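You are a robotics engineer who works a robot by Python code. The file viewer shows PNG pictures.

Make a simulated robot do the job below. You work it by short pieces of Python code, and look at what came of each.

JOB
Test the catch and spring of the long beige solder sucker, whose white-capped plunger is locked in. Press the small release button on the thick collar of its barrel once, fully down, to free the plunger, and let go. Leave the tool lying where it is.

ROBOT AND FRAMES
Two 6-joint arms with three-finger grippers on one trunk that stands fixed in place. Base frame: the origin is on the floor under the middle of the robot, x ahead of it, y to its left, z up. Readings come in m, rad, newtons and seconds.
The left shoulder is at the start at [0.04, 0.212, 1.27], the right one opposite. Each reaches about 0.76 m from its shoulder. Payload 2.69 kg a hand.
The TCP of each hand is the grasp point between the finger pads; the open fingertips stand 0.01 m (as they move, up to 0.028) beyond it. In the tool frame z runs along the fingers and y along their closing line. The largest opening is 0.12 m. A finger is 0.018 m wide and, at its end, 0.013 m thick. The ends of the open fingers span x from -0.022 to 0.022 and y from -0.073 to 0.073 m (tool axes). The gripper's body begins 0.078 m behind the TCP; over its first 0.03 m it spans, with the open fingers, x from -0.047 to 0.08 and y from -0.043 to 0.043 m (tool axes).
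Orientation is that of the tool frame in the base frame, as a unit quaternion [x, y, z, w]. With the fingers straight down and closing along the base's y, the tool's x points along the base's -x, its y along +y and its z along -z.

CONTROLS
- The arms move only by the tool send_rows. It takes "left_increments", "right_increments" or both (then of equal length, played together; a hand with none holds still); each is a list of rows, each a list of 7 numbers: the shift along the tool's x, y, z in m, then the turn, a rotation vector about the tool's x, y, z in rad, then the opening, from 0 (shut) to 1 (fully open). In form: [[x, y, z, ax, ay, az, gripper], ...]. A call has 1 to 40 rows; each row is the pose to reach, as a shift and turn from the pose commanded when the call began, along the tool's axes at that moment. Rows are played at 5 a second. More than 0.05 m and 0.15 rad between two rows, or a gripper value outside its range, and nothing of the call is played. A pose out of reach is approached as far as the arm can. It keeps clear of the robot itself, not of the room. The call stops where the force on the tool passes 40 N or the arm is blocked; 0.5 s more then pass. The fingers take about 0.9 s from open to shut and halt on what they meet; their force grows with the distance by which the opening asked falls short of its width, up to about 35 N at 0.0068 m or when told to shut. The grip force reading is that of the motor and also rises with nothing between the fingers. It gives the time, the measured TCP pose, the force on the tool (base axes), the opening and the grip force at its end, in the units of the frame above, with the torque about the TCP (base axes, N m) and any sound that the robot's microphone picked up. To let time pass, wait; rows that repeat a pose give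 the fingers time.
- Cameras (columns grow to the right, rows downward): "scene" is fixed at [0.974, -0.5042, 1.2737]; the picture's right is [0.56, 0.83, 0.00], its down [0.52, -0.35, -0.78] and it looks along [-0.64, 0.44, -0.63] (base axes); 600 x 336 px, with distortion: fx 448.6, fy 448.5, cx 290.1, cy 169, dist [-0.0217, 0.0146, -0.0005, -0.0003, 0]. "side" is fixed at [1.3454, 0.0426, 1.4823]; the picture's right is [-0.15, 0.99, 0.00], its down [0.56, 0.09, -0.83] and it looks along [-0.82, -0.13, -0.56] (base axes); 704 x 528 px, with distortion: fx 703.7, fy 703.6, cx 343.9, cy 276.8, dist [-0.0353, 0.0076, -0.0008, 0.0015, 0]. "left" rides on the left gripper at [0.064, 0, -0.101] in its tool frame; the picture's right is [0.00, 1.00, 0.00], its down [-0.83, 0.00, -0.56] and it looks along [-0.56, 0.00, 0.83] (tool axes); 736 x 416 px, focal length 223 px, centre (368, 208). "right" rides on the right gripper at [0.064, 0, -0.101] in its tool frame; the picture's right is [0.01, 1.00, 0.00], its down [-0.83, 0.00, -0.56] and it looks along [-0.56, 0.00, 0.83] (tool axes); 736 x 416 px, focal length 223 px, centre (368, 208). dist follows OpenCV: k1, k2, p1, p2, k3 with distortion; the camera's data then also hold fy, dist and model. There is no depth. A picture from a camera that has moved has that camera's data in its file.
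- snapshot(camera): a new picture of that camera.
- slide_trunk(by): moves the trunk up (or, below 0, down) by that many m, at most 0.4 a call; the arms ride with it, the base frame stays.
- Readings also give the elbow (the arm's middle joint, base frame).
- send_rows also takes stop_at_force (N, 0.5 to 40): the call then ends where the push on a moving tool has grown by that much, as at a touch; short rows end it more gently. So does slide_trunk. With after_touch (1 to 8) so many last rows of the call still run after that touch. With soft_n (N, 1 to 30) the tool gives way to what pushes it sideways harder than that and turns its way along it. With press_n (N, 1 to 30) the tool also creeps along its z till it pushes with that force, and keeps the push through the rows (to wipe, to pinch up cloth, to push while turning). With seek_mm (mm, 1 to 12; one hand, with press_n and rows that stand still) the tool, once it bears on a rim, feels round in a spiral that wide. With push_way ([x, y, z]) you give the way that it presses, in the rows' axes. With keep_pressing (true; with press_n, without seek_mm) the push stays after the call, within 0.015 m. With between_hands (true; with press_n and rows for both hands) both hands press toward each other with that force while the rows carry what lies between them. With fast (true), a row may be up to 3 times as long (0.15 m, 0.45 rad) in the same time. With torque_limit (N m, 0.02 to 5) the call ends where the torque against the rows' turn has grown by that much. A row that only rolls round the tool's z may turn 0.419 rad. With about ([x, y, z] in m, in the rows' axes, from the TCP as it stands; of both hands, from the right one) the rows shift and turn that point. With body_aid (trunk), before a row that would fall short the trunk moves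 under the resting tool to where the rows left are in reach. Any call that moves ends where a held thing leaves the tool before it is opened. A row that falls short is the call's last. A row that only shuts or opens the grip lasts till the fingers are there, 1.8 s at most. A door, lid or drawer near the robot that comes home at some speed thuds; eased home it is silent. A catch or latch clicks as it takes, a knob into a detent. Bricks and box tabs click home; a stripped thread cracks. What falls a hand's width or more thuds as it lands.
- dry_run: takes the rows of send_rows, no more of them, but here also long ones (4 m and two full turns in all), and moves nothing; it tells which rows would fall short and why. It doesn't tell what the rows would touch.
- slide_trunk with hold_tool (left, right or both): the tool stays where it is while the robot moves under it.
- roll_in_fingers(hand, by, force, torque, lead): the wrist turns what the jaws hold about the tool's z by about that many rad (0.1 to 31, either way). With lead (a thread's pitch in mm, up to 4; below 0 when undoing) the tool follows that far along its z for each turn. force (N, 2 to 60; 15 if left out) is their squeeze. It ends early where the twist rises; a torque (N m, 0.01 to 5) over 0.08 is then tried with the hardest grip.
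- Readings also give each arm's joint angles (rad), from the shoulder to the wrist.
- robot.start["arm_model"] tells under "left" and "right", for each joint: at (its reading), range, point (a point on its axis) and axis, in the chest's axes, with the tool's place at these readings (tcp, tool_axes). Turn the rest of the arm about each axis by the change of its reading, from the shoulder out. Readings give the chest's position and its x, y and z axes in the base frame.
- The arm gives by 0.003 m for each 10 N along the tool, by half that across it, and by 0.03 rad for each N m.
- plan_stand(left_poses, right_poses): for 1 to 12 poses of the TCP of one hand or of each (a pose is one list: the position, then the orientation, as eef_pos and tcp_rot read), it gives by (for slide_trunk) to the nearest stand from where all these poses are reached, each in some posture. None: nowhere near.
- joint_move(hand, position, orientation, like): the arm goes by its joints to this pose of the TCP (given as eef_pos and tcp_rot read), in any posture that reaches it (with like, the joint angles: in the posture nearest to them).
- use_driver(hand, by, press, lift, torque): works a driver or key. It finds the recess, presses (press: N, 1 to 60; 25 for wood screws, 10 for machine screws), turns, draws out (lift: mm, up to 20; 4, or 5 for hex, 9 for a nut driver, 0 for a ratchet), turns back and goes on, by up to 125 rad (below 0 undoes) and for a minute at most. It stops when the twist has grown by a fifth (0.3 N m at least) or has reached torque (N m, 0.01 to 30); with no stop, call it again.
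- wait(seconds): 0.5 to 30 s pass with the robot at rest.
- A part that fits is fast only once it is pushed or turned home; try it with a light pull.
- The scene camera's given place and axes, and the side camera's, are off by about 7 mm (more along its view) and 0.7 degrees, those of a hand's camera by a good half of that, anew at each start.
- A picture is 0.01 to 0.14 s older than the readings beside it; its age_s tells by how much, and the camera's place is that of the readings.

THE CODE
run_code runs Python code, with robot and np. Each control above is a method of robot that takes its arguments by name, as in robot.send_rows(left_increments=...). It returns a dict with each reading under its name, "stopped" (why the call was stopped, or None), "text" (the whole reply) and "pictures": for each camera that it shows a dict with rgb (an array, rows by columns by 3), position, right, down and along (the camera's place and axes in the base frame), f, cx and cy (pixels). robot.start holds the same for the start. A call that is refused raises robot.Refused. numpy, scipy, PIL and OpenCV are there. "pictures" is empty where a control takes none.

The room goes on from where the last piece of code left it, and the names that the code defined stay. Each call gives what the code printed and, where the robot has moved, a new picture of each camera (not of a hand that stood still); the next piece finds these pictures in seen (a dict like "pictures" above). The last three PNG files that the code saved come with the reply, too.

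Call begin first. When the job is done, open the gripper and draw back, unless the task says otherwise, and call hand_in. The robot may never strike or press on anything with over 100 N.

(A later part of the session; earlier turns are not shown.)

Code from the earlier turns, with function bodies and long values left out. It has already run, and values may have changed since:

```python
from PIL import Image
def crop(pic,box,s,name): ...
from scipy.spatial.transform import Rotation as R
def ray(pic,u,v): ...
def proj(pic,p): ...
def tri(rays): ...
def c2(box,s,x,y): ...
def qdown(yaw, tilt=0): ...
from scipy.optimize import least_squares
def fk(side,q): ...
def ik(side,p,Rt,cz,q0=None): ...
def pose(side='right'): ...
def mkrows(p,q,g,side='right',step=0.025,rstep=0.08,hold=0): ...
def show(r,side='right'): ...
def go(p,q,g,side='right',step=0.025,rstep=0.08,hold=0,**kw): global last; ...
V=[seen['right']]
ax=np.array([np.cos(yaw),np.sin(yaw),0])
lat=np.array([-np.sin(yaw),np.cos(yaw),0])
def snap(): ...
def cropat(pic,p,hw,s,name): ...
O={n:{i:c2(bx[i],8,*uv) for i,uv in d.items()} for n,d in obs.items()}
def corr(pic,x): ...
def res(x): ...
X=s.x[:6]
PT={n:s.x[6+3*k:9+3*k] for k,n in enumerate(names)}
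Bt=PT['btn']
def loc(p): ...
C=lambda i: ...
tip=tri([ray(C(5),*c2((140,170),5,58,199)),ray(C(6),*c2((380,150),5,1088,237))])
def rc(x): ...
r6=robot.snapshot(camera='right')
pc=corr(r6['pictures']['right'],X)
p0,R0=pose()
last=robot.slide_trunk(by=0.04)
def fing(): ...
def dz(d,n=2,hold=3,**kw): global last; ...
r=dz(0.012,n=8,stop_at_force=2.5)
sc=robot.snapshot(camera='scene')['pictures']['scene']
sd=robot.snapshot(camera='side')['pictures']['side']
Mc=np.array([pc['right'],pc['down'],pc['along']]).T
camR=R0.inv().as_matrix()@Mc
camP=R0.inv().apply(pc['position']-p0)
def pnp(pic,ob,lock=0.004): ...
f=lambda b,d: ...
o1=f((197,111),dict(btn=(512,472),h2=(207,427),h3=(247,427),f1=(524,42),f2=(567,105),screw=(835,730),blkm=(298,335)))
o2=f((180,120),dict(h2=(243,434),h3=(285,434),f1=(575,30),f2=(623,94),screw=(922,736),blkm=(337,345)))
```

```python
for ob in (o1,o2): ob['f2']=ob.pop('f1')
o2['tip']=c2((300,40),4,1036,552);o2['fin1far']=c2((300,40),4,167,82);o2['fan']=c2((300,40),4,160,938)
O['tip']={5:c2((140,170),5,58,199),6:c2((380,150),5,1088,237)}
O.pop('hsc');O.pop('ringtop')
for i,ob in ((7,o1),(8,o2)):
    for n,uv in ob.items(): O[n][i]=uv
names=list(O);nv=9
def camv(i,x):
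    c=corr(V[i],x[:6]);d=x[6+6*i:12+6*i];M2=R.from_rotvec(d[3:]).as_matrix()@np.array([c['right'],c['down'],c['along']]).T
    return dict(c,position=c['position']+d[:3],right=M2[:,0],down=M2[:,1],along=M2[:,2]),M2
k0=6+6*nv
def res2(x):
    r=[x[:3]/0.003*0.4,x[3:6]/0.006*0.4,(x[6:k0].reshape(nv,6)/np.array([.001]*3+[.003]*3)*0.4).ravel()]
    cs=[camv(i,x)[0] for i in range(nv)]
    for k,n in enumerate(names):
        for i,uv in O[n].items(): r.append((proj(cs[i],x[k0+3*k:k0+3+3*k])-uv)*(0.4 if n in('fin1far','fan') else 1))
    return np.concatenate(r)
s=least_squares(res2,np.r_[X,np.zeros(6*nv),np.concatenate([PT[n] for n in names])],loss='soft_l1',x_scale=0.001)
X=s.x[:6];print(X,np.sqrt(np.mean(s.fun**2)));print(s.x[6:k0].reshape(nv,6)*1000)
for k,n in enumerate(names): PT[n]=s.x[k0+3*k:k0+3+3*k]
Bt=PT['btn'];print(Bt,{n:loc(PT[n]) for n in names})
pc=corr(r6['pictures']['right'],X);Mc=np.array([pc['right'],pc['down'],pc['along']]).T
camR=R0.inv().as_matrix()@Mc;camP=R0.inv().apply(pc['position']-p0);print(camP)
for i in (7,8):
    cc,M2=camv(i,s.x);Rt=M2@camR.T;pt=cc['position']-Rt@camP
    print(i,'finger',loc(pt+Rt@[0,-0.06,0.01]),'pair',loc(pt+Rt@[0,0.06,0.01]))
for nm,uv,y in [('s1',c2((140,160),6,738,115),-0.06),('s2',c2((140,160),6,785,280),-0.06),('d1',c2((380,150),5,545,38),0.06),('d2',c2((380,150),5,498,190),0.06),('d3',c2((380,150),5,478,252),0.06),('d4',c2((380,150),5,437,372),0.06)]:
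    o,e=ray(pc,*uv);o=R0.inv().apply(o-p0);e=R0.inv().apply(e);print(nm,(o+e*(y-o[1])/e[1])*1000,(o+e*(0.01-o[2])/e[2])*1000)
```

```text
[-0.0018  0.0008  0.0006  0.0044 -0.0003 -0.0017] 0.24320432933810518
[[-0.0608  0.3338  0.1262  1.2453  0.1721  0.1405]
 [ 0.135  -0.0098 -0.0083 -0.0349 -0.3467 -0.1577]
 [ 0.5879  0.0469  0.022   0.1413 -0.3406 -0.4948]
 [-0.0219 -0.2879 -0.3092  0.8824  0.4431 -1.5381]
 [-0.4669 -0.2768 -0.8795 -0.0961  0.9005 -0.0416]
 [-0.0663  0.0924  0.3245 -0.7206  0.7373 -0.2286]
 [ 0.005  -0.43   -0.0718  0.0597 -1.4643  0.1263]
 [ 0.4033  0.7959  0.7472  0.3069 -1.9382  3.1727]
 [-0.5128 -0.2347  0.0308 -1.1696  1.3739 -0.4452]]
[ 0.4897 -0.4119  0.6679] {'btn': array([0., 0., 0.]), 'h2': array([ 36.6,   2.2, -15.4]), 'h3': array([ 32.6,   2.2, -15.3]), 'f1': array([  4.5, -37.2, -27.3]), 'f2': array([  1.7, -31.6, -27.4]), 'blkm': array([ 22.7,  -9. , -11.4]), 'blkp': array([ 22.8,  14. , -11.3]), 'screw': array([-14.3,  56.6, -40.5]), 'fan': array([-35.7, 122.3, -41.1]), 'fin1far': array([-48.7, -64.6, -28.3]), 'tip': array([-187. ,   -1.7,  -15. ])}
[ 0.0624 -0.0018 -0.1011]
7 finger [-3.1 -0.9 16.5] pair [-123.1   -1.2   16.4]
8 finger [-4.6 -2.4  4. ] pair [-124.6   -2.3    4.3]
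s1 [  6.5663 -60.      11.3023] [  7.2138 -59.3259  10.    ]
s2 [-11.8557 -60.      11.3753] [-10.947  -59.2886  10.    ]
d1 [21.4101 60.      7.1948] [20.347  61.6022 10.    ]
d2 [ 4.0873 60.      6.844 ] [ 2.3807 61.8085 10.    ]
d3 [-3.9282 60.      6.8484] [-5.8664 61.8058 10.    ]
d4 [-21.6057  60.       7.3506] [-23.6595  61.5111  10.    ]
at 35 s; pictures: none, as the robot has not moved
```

```python
last=robot.send_rows(right_increments=[[-0.0015,-0.003,0,0,0,0,1]]*4);show(last);print(fing())
pre=snap()
for k in range(8):
    r=dz(0.0008,n=1,hold=4)
    if r['right_mean force'][2]>0.7: break
snap();crop(V[-1],(130,120,340,260),6,'a.png')
sc=robot.snapshot(camera='scene')['pictures']['scene'];crop(sc,(100,230,220,330),8,'b.png')
sd=robot.snapshot(camera='side')['pictures']['side'];crop(sd,(110,310,210,420),8,'c.png')
```

```text
t 36.0 stopped None pos [0.4306, -0.4299, 0.6818] rot [0.804, -0.595, 0.0, 0.002] F [0.2, 0.2, -0.1] T [0.01, -0.01, 0.02] w 0.1198 q [0.574, 0.538, 0.0, 1.112, 0.447, -1.74, -2.1] chest [-0.0017, -0.0008, 1.0839]
(array([-1.8,  0. ,  3.7]), array([-121.8,    0.1,    4.1]))
t 37.1 None fing [-1.7  0.1  3.6] [-121.7    0.2    4. ] F [1.2, -0.5, 0.4] T [0.01, 0.0, 0.03] w 0.1198
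    left_mean force: [-0.11, 0.01, 0.26]
    right_mean force: [0.03, 0.03, 0.19]
t 38.2 None fing [-0.7  0.9  2.3] [-120.7    1.     2.7] F [0.8, -0.2, 0.2] T [0.0, -0.03, -0.03] w 0.1198
    left_mean force: [0.15, -0.13, -0.19]
    right_mean force: [0.18, 0.01, 0.23]
t 39.3 None fing [-0.8  0.7  0.8] [-120.8    0.8    1.2] F [0.7, 0.0, -0.4] T [-0.02, 0.02, 0.01] w 0.1198
    left_mean force: [-0.02, 0.08, 0.16]
    right_mean force: [-0.24, 0.12, 0.1]
t 40.4 None fing [-0.8  0.8  0.8] [-120.8    0.9    1.2] F [0.7, -0.2, -0.4] T [0.0, 0.01, -0.02] w 0.1198
    left_mean force: [0.15, -0.15, -0.22]
    right_mean force: [-0.32, 0.12, -0.21]
t 41.5 None fing [-1.   0.9  1.3] [-121.     1.     1.7] F [0.0, -0.1, 1.4] T [-0.01, -0.09, -0.01] w 0.1198
    left_mean force: [-0.4, 0.05, -0.13]
    right_mean force: [-0.11, -0.13, 0.97]
at 42 s; pictures: scene, right, side, a.png, b.png, c.png
```

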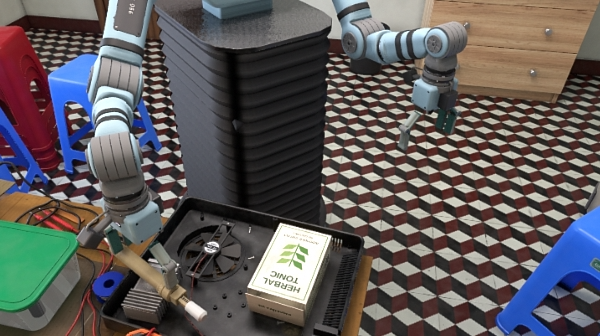

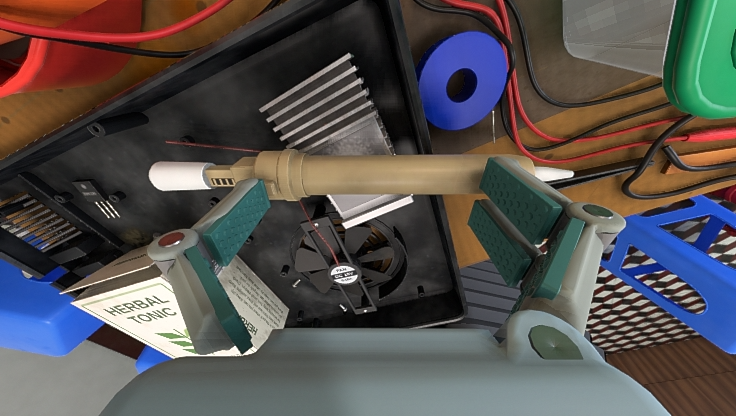

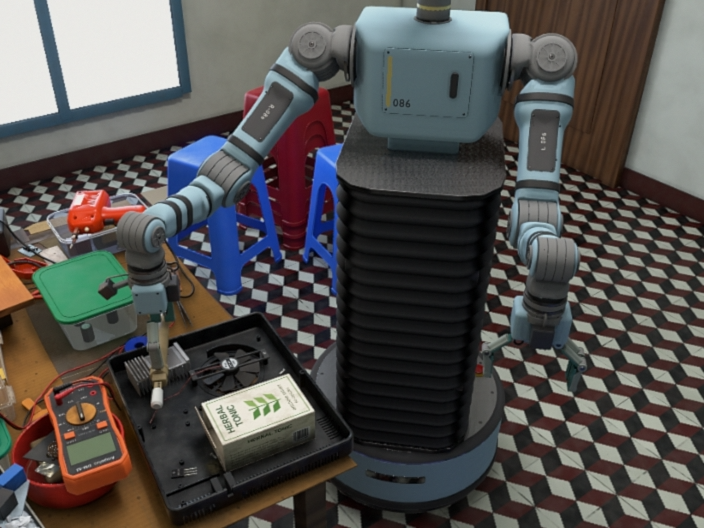

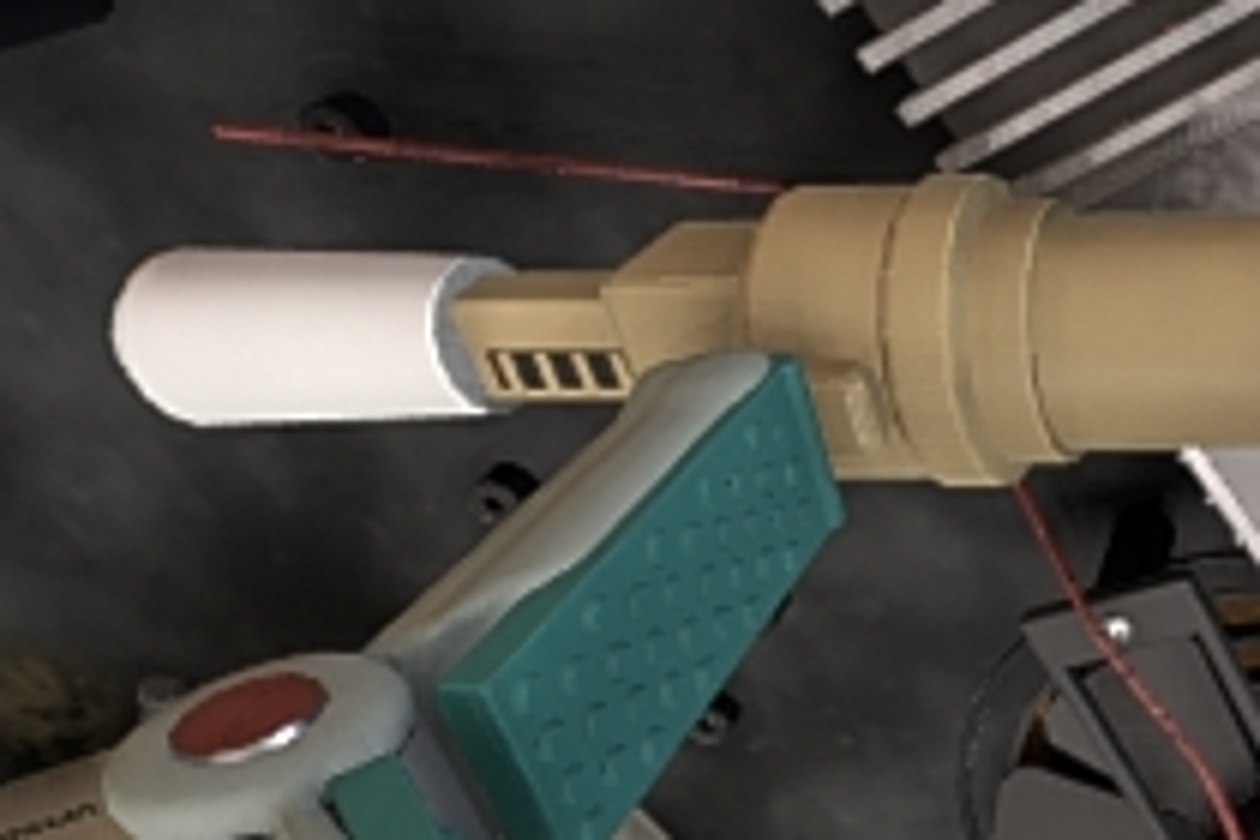

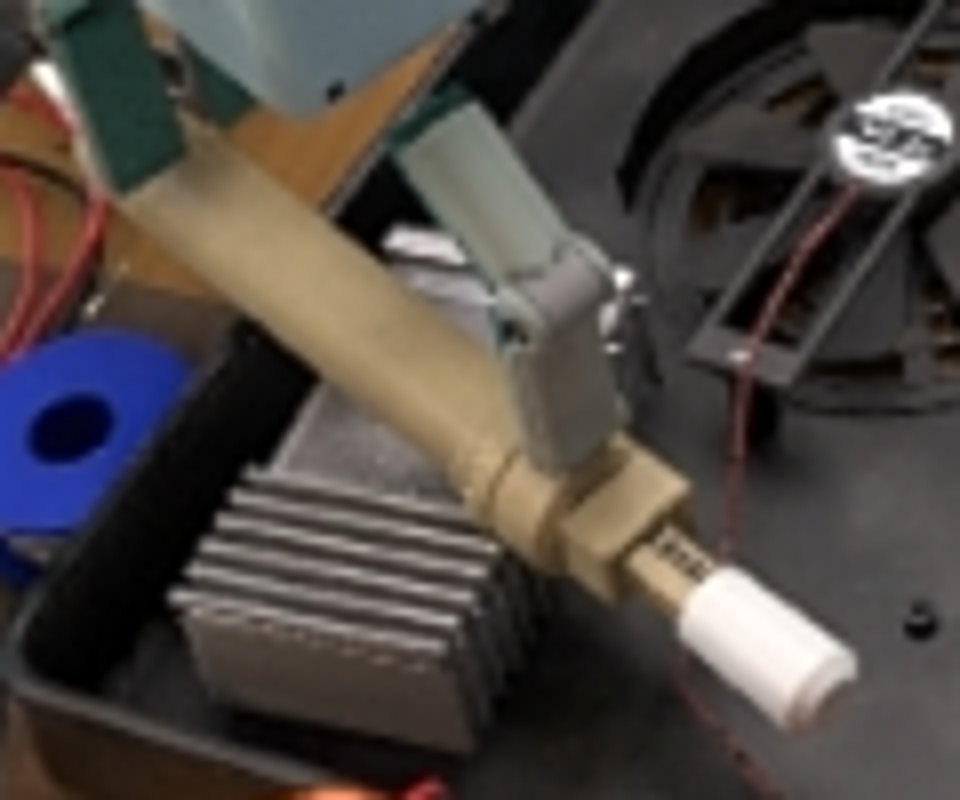

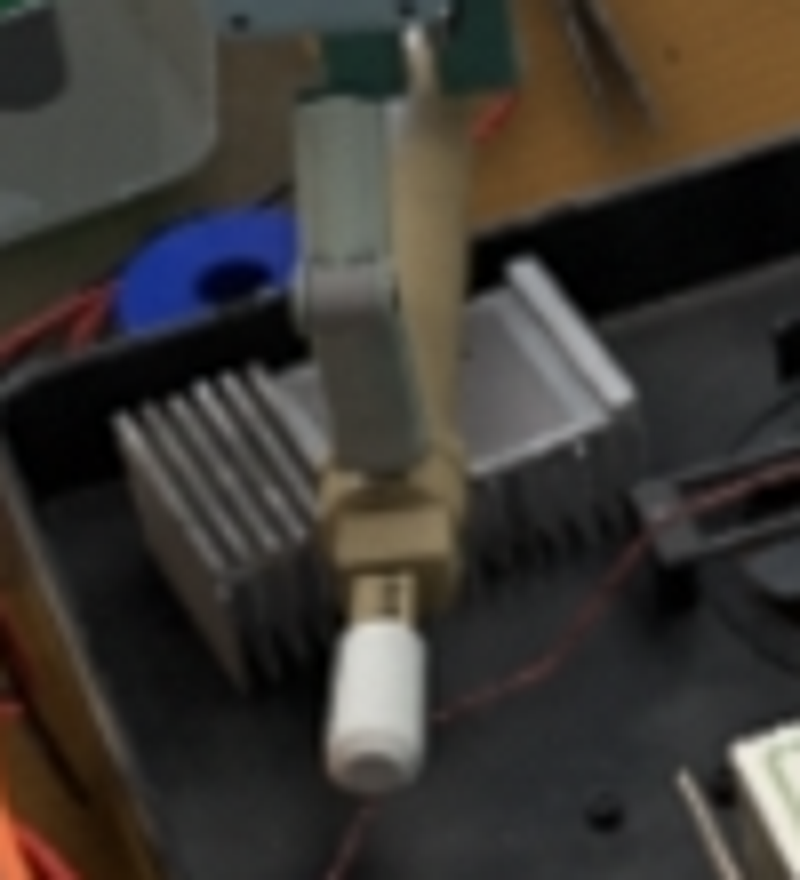

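```python
def look(tag=''):
    snap();crop(V[-1],(110,110,620,250),3,'a.png')
    sc=robot.snapshot(camera='scene')['pictures']['scene'];crop(sc,(95,225,255,336),7,'b.png')
    sd=robot.snapshot(camera='side')['pictures']['side'];crop(sd,(110,295,210,460),6,'c.png')
def step(d):
    r=dz(d,n=2,hold=4)
    Tq=np.array(r['right_torque']);F=r['right_mean force'][2]
    print('   Fz',F,'torque about lat',round(float(Tq@lat),3),'about ax',round(float(Tq@ax),3))
    extra=[l for l in r['text'].splitlines() if not l.startswith(('left_','right_','time','trunk','chest','right joints'))]
    if extra: print('   EXTRA',extra)
    return r
for k in range(2): step(0.0007)
look()
```

```text
t 42.8 None fing [-1.   0.9  1.3] [-121.     1.     1.7] F [0.4, -0.3, 0.7] T [0.02, -0.07, 0.02] w 0.1198
    left_mean force: [-0.03, 0.11, -0.12]
    right_mean force: [-0.03, -0.21, 1.42]
   Fz 1.42 torque about lat -0.073 about ax -0.001
t 44.1 None fing [-1.   1.1 -1. ] [-121.     1.2   -1.2] F [0.5, 0.2, 2.2] T [0.03, -0.11, 0.0] w 0.1198
    left_mean force: [0.16, 0.0, 0.2]
    right_mean force: [0.45, 0.01, 2.05]
   Fz 2.05 torque about lat -0.114 about ax -0.004
at 44 s; pictures: scene, side, a.png, b.png, c.png
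```

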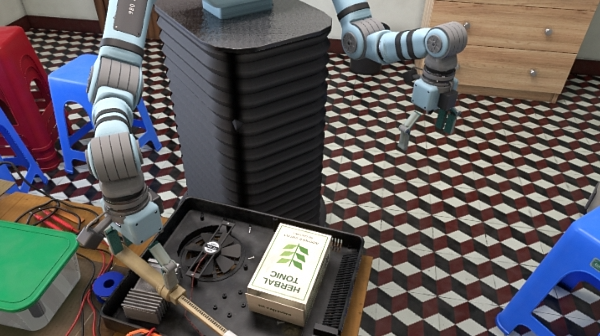

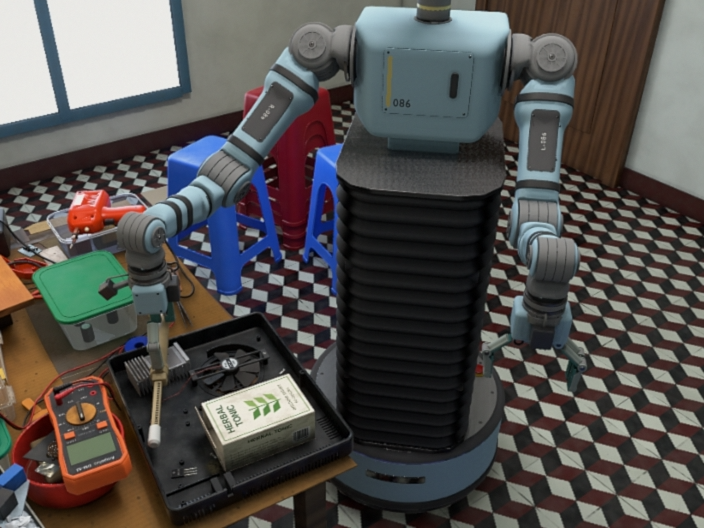

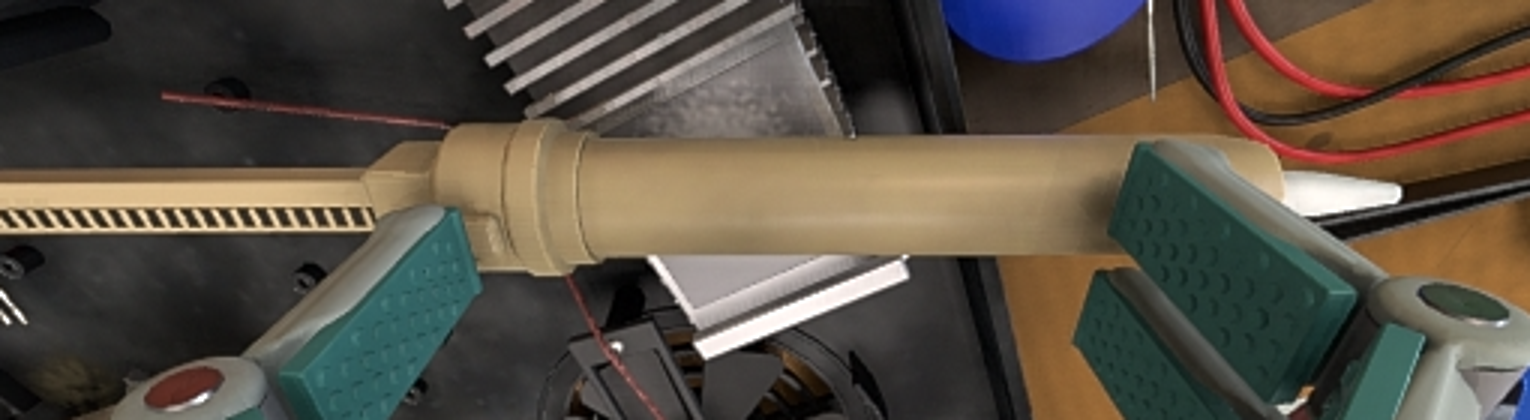

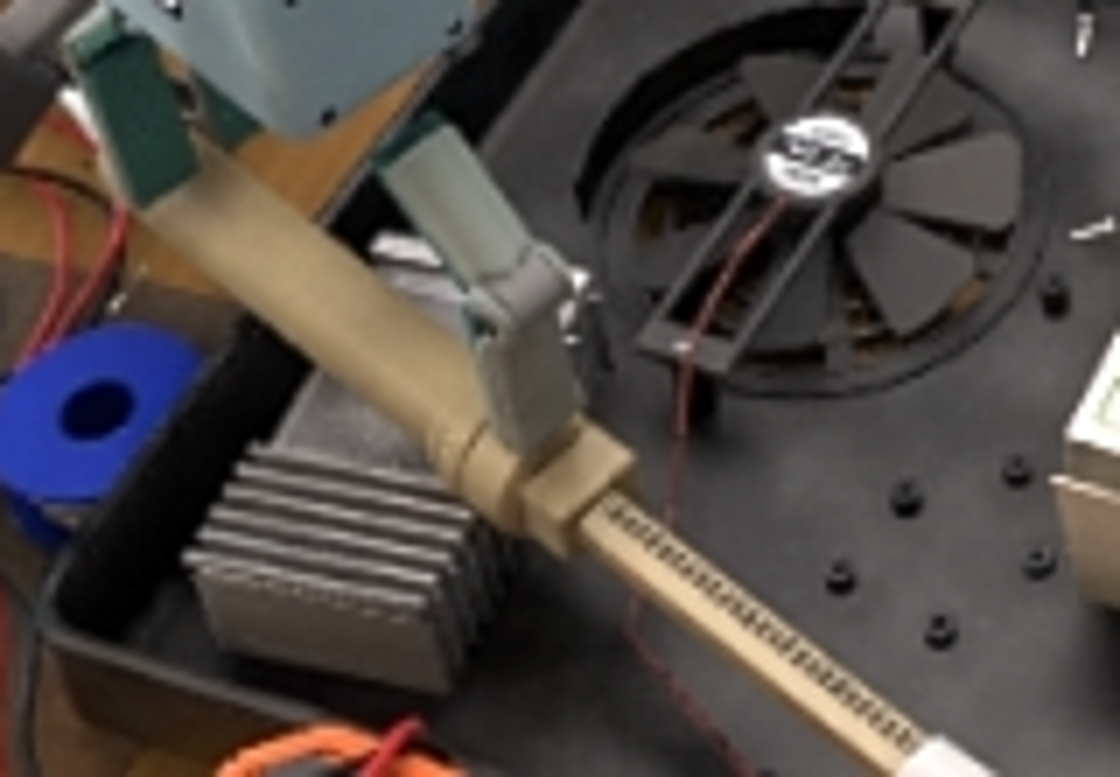

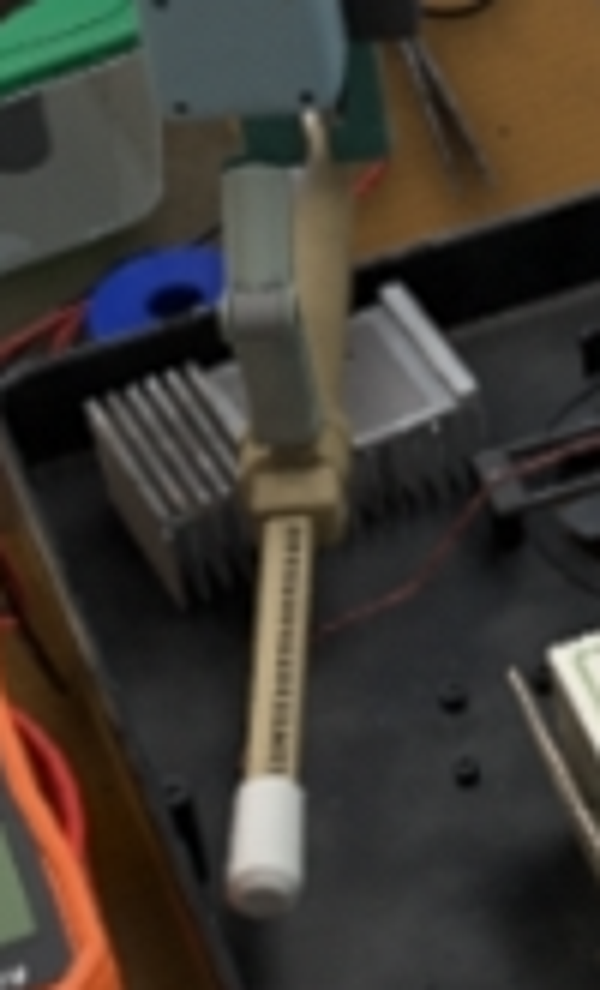

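```python
hist=[V[-1]]
for k in range(3):
    r=step(0.0006);hist.append(snap())
    if r['right_mean force'][2]>5.5: break
look()
im=Image.new('RGB',(1200,300*len(hist)))
for i,h in enumerate(hist):
    a=Image.fromarray(h['rgb'])
    im.paste(a.crop((225,152,325,202)).resize((600,300),Image.BICUBIC),(0,300*i));im.paste(a.crop((490,145,590,195)).resize((600,300),Image.BICUBIC),(600,300*i))
im.save('c.png')
```

```text
t 45.4 None fing [-0.4  1.2 -1.8] [-120.4    0.9   -2.2] F [-0.6, 0.6, 2.9] T [0.06, -0.12, 0.01] w 0.1198
    left_mean force: [0.02, 0.1, 0.07]
    right_mean force: [-0.05, 0.64, 2.29]
    heard: click
   Fz 2.29 torque about lat -0.132 about ax 0.022
   EXTRA ['heard: click']
t 46.7 None fing [-0.3  1.1 -1.9] [-120.3    0.9   -2.3] F [-0.9, 0.0, 2.2] T [0.04, -0.15, 0.04] w 0.1198
    left_mean force: [0.01, -0.19, -0.32]
    right_mean force: [0.49, 0.36, 1.81]
   Fz 1.81 torque about lat -0.155 about ax -0.006
t 48.0 None fing [-1.5  1.6 -1.4] [-121.5    1.7   -1.7] F [0.8, 0.5, 2.2] T [0.01, -0.18, -0.03] w 0.1198
    left_mean force: [-0.06, 0.25, -0.02]
    right_mean force: [1.05, -0.3, 2.32]
   Fz 2.32 torque about lat -0.175 about ax -0.043
at 48 s; pictures: scene, side, a.png, b.png, c.png
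```

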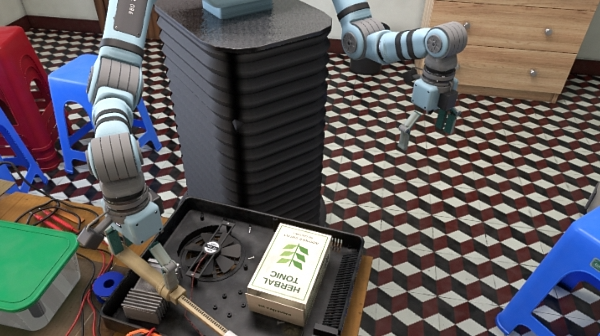

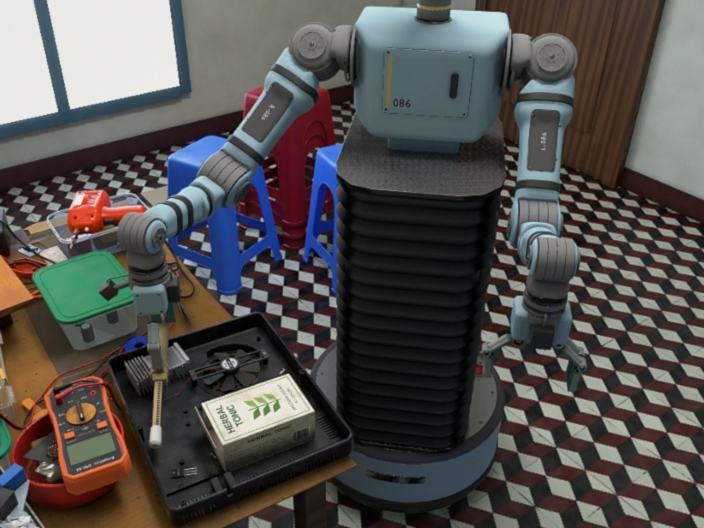

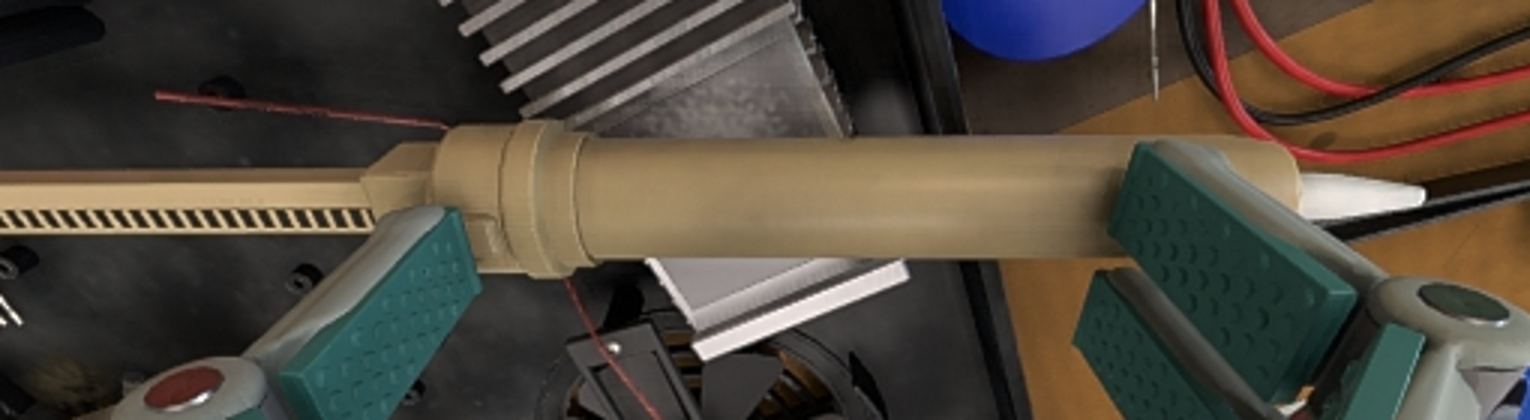

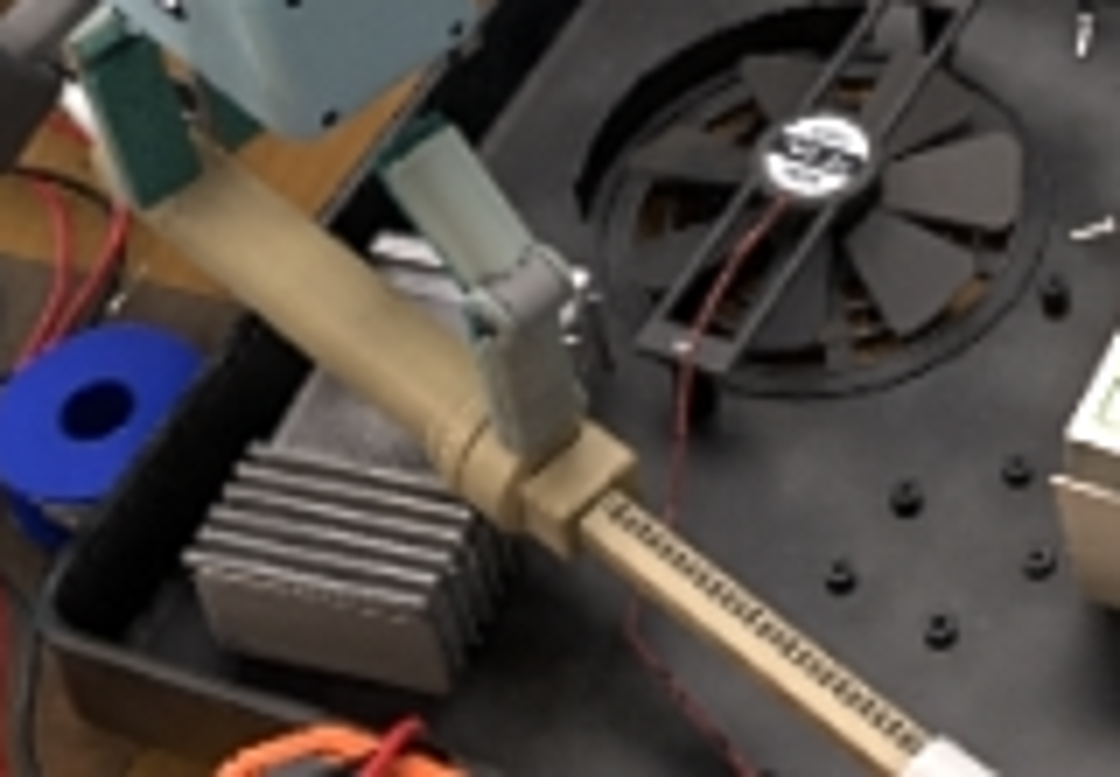

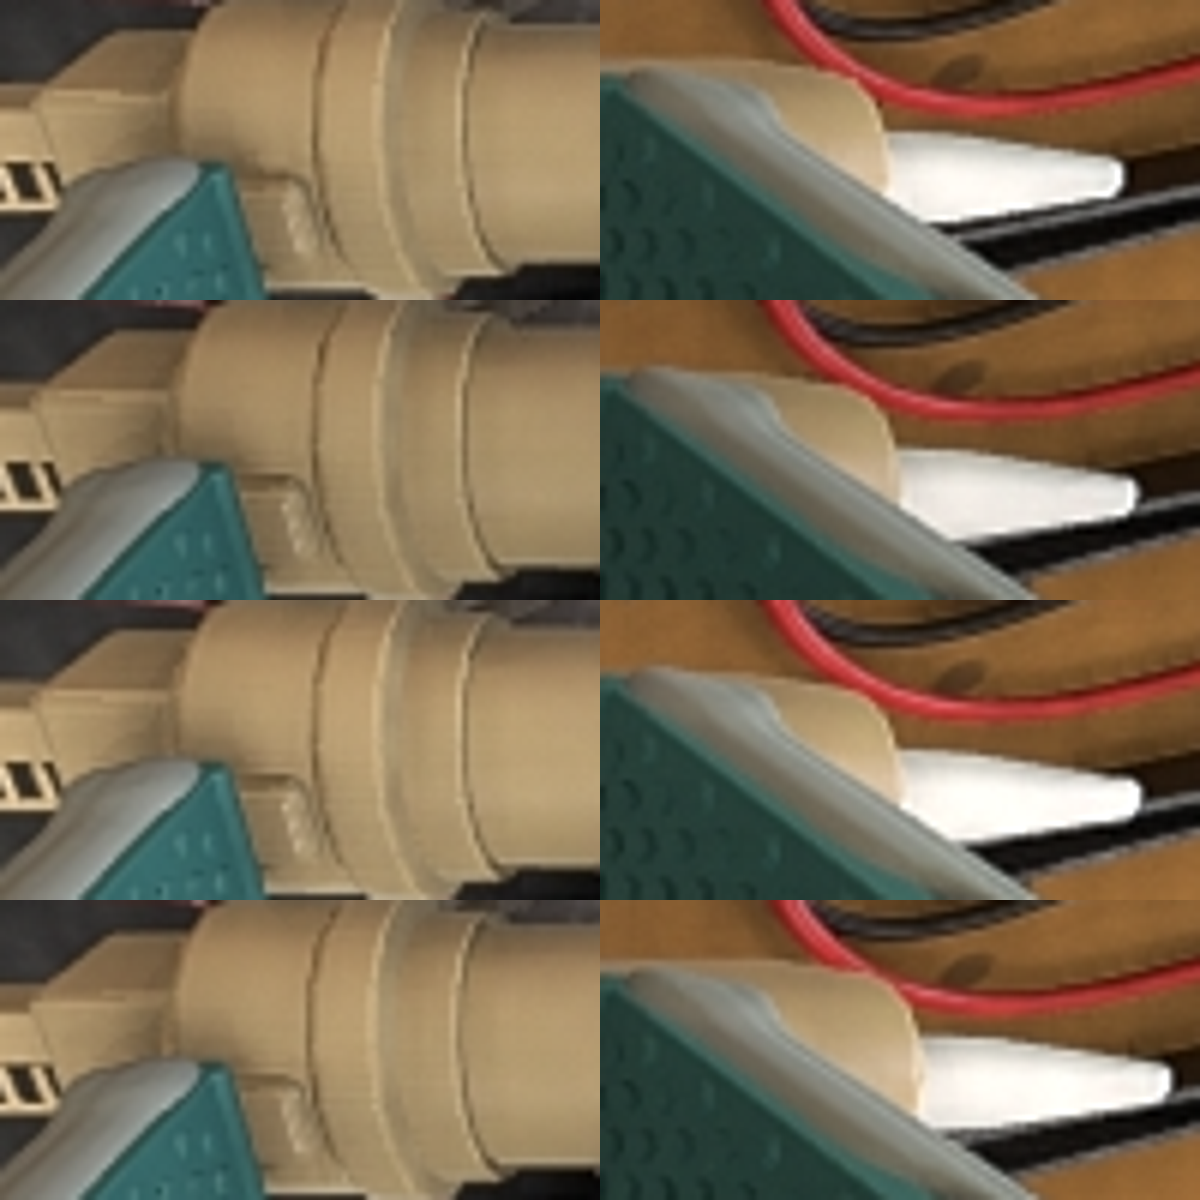

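```python
hist=[V[-1]]
for k in range(3):
    r=step(0.0006);hist.append(snap())
    if r['right_mean force'][2]>4.5: break
look()
def strip(hist):
    im=Image.new('RGB',(1200,300*len(hist)))
    for i,h in enumerate(hist):
        a=Image.fromarray(h['rgb'])
        im.paste(a.crop((225,152,325,202)).resize((600,300),Image.BICUBIC),(0,300*i));im.paste(a.crop((500,145,600,195)).resize((600,300),Image.BICUBIC),(600,300*i))
    im.save('c.png')
strip(hist)
```

```text
t 49.3 None fing [-1.4  1.5 -1.6] [-121.4    1.6   -1.9] F [-0.4, -0.6, 2.9] T [0.01, -0.14, -0.02] w 0.1198
    left_mean force: [-0.16, -0.21, 0.43]
    right_mean force: [-0.14, 0.08, 2.73]
   Fz 2.73 torque about lat -0.137 about ax -0.031
t 50.6 None fing [-0.8  1.9 -1.3] [-120.8    1.7   -1.6] F [0.1, 0.3, 3.6] T [0.05, -0.17, 0.03] w 0.1198
    left_mean force: [0.33, 0.0, -0.13]
    right_mean force: [0.1, 0.21, 3.06]
   Fz 3.06 torque about lat -0.177 about ax -0.002
t 51.9 None fing [-1.2  1.6 -1.3] [-121.2    1.5   -1.5] F [-0.2, 1.5, 2.7] T [0.05, -0.15, 0.05] w 0.1198
    left_mean force: [-0.47, -0.08, 0.2]
    right_mean force: [0.17, 0.92, 3.09]
   Fz 3.09 torque about lat -0.158 about ax 0.004
at 52 s; pictures: scene, side, a.png, b.png, c.png
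```

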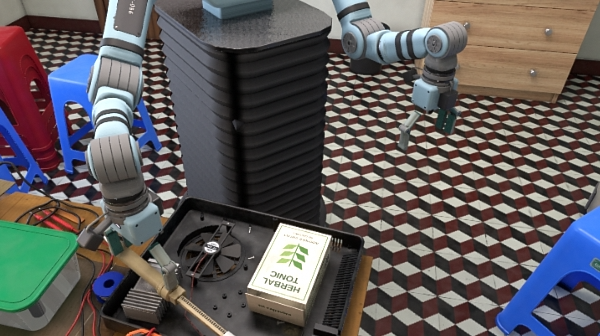

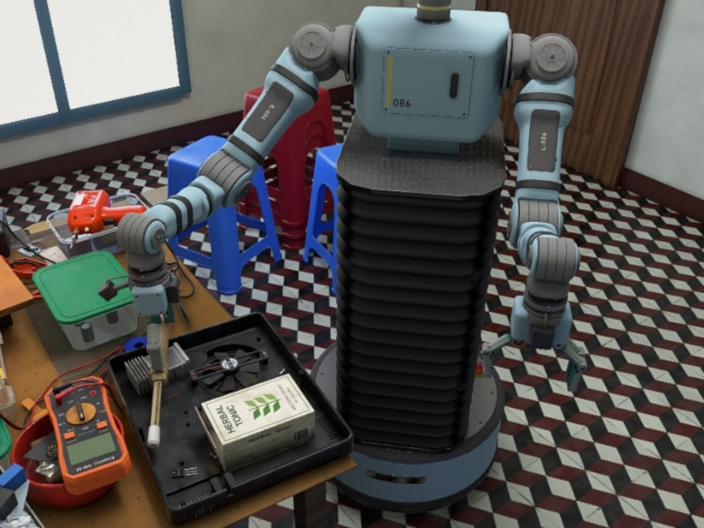

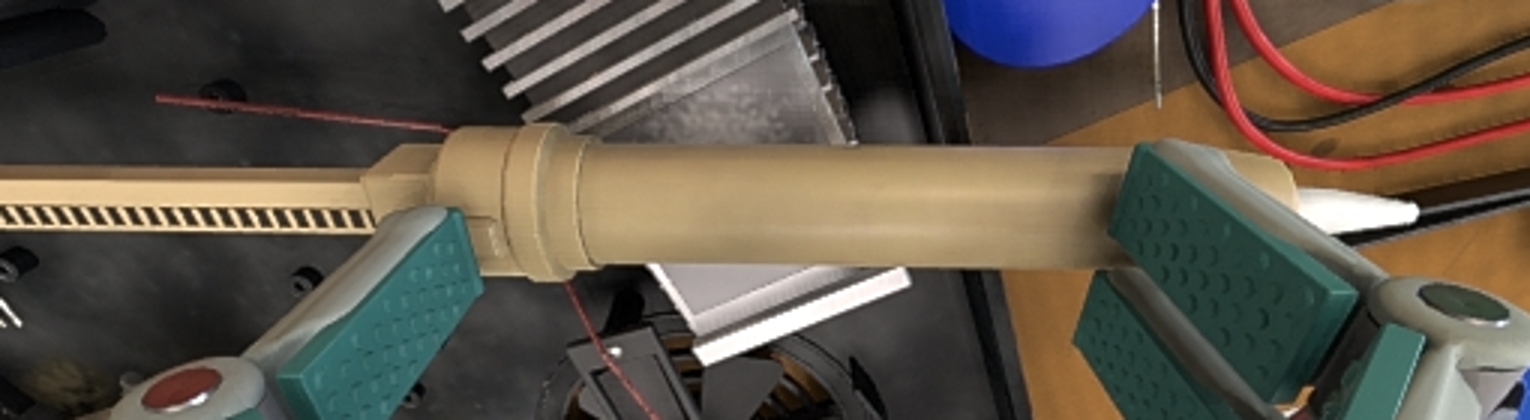

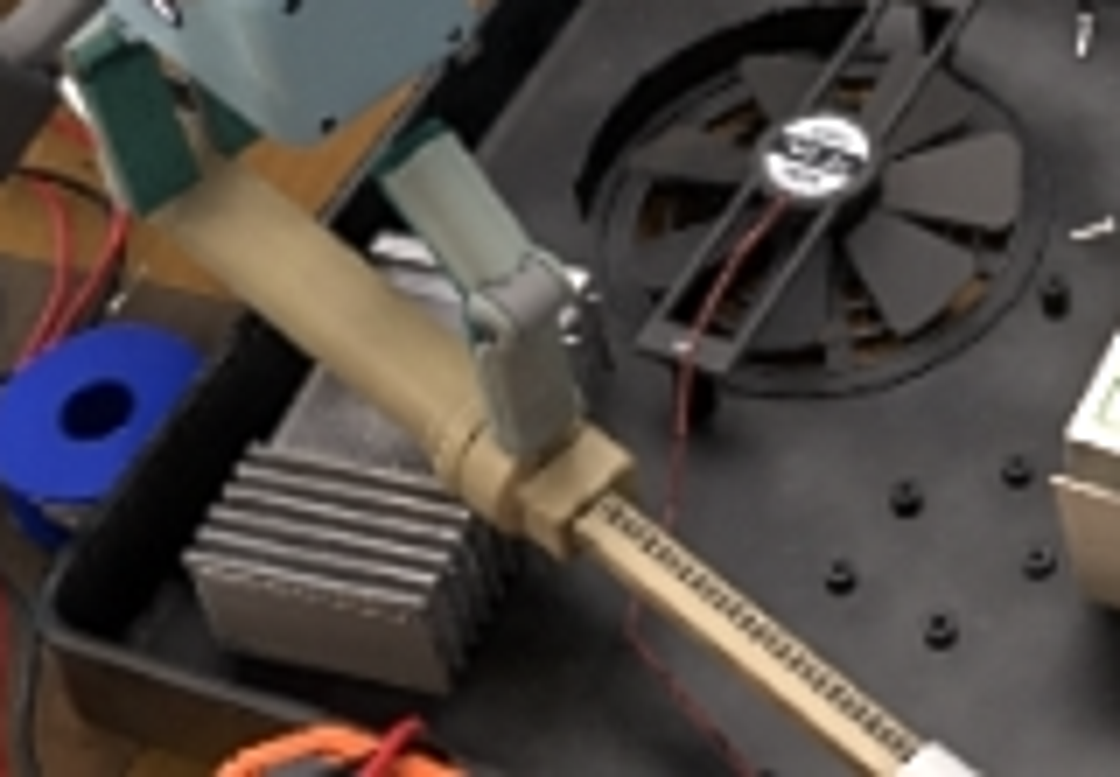

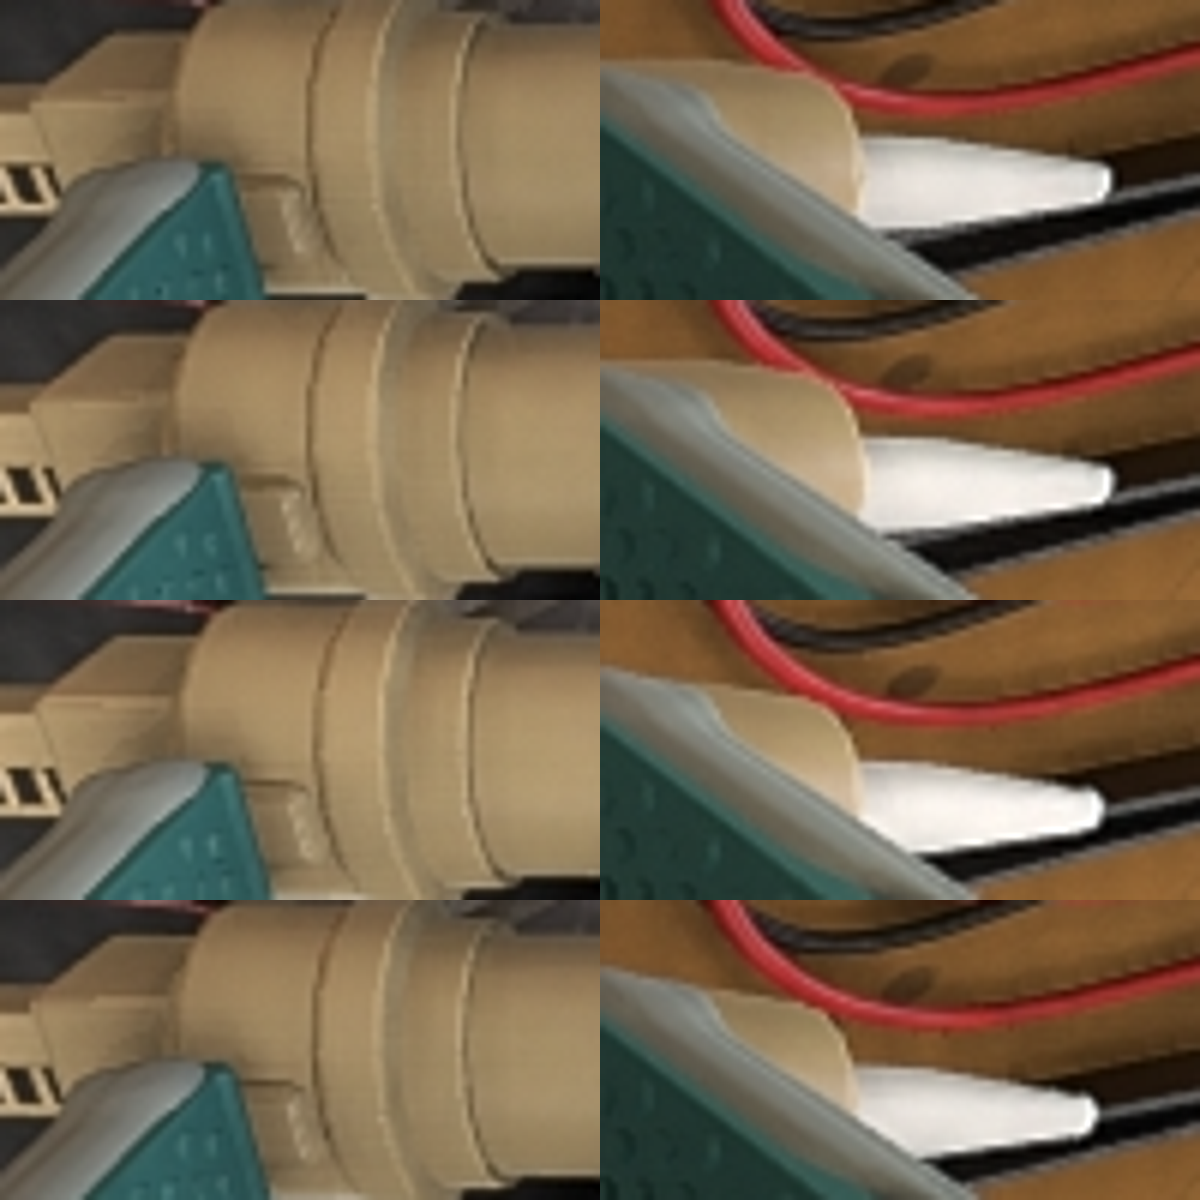

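```python
hist=[V[-1]]
for k in range(3):
    r=step(0.0006);hist.append(snap())
    if r['right_mean force'][2]>5.5: break
look();strip(hist)
```

```text
t 53.2 None fing [-0.5  1.5 -3. ] [-120.5    1.6   -3.6] F [0.5, -1.6, 4.7] T [0.01, -0.28, -0.09] w 0.1205
    left_mean force: [0.01, 0.27, 0.24]
    right_mean force: [0.93, -0.74, 4.63]
   Fz 4.63 torque about lat -0.271 about ax -0.072
t 54.5 None fing [-0.9  1.6 -2.7] [-120.9    1.7   -3.7] F [1.9, -1.0, 5.7] T [0.08, -0.29, -0.07] w 0.1205
    left_mean force: [-0.37, 0.49, 0.42]
    right_mean force: [1.62, -0.72, 5.31]
   Fz 5.31 torque about lat -0.301 about ax -0.008
t 55.8 None fing [-0.   1.5 -3.3] [-120.     1.6   -4.3] F [1.4, -0.3, 6.1] T [0.06, -0.33, 0.0] w 0.1205
    left_mean force: [-0.01, -0.09, 0.02]
    right_mean force: [1.45, 0.0, 6.23]
   Fz 6.23 torque about lat -0.333 about ax -0.039
at 56 s; pictures: scene, side, a.png, b.png, c.png
```

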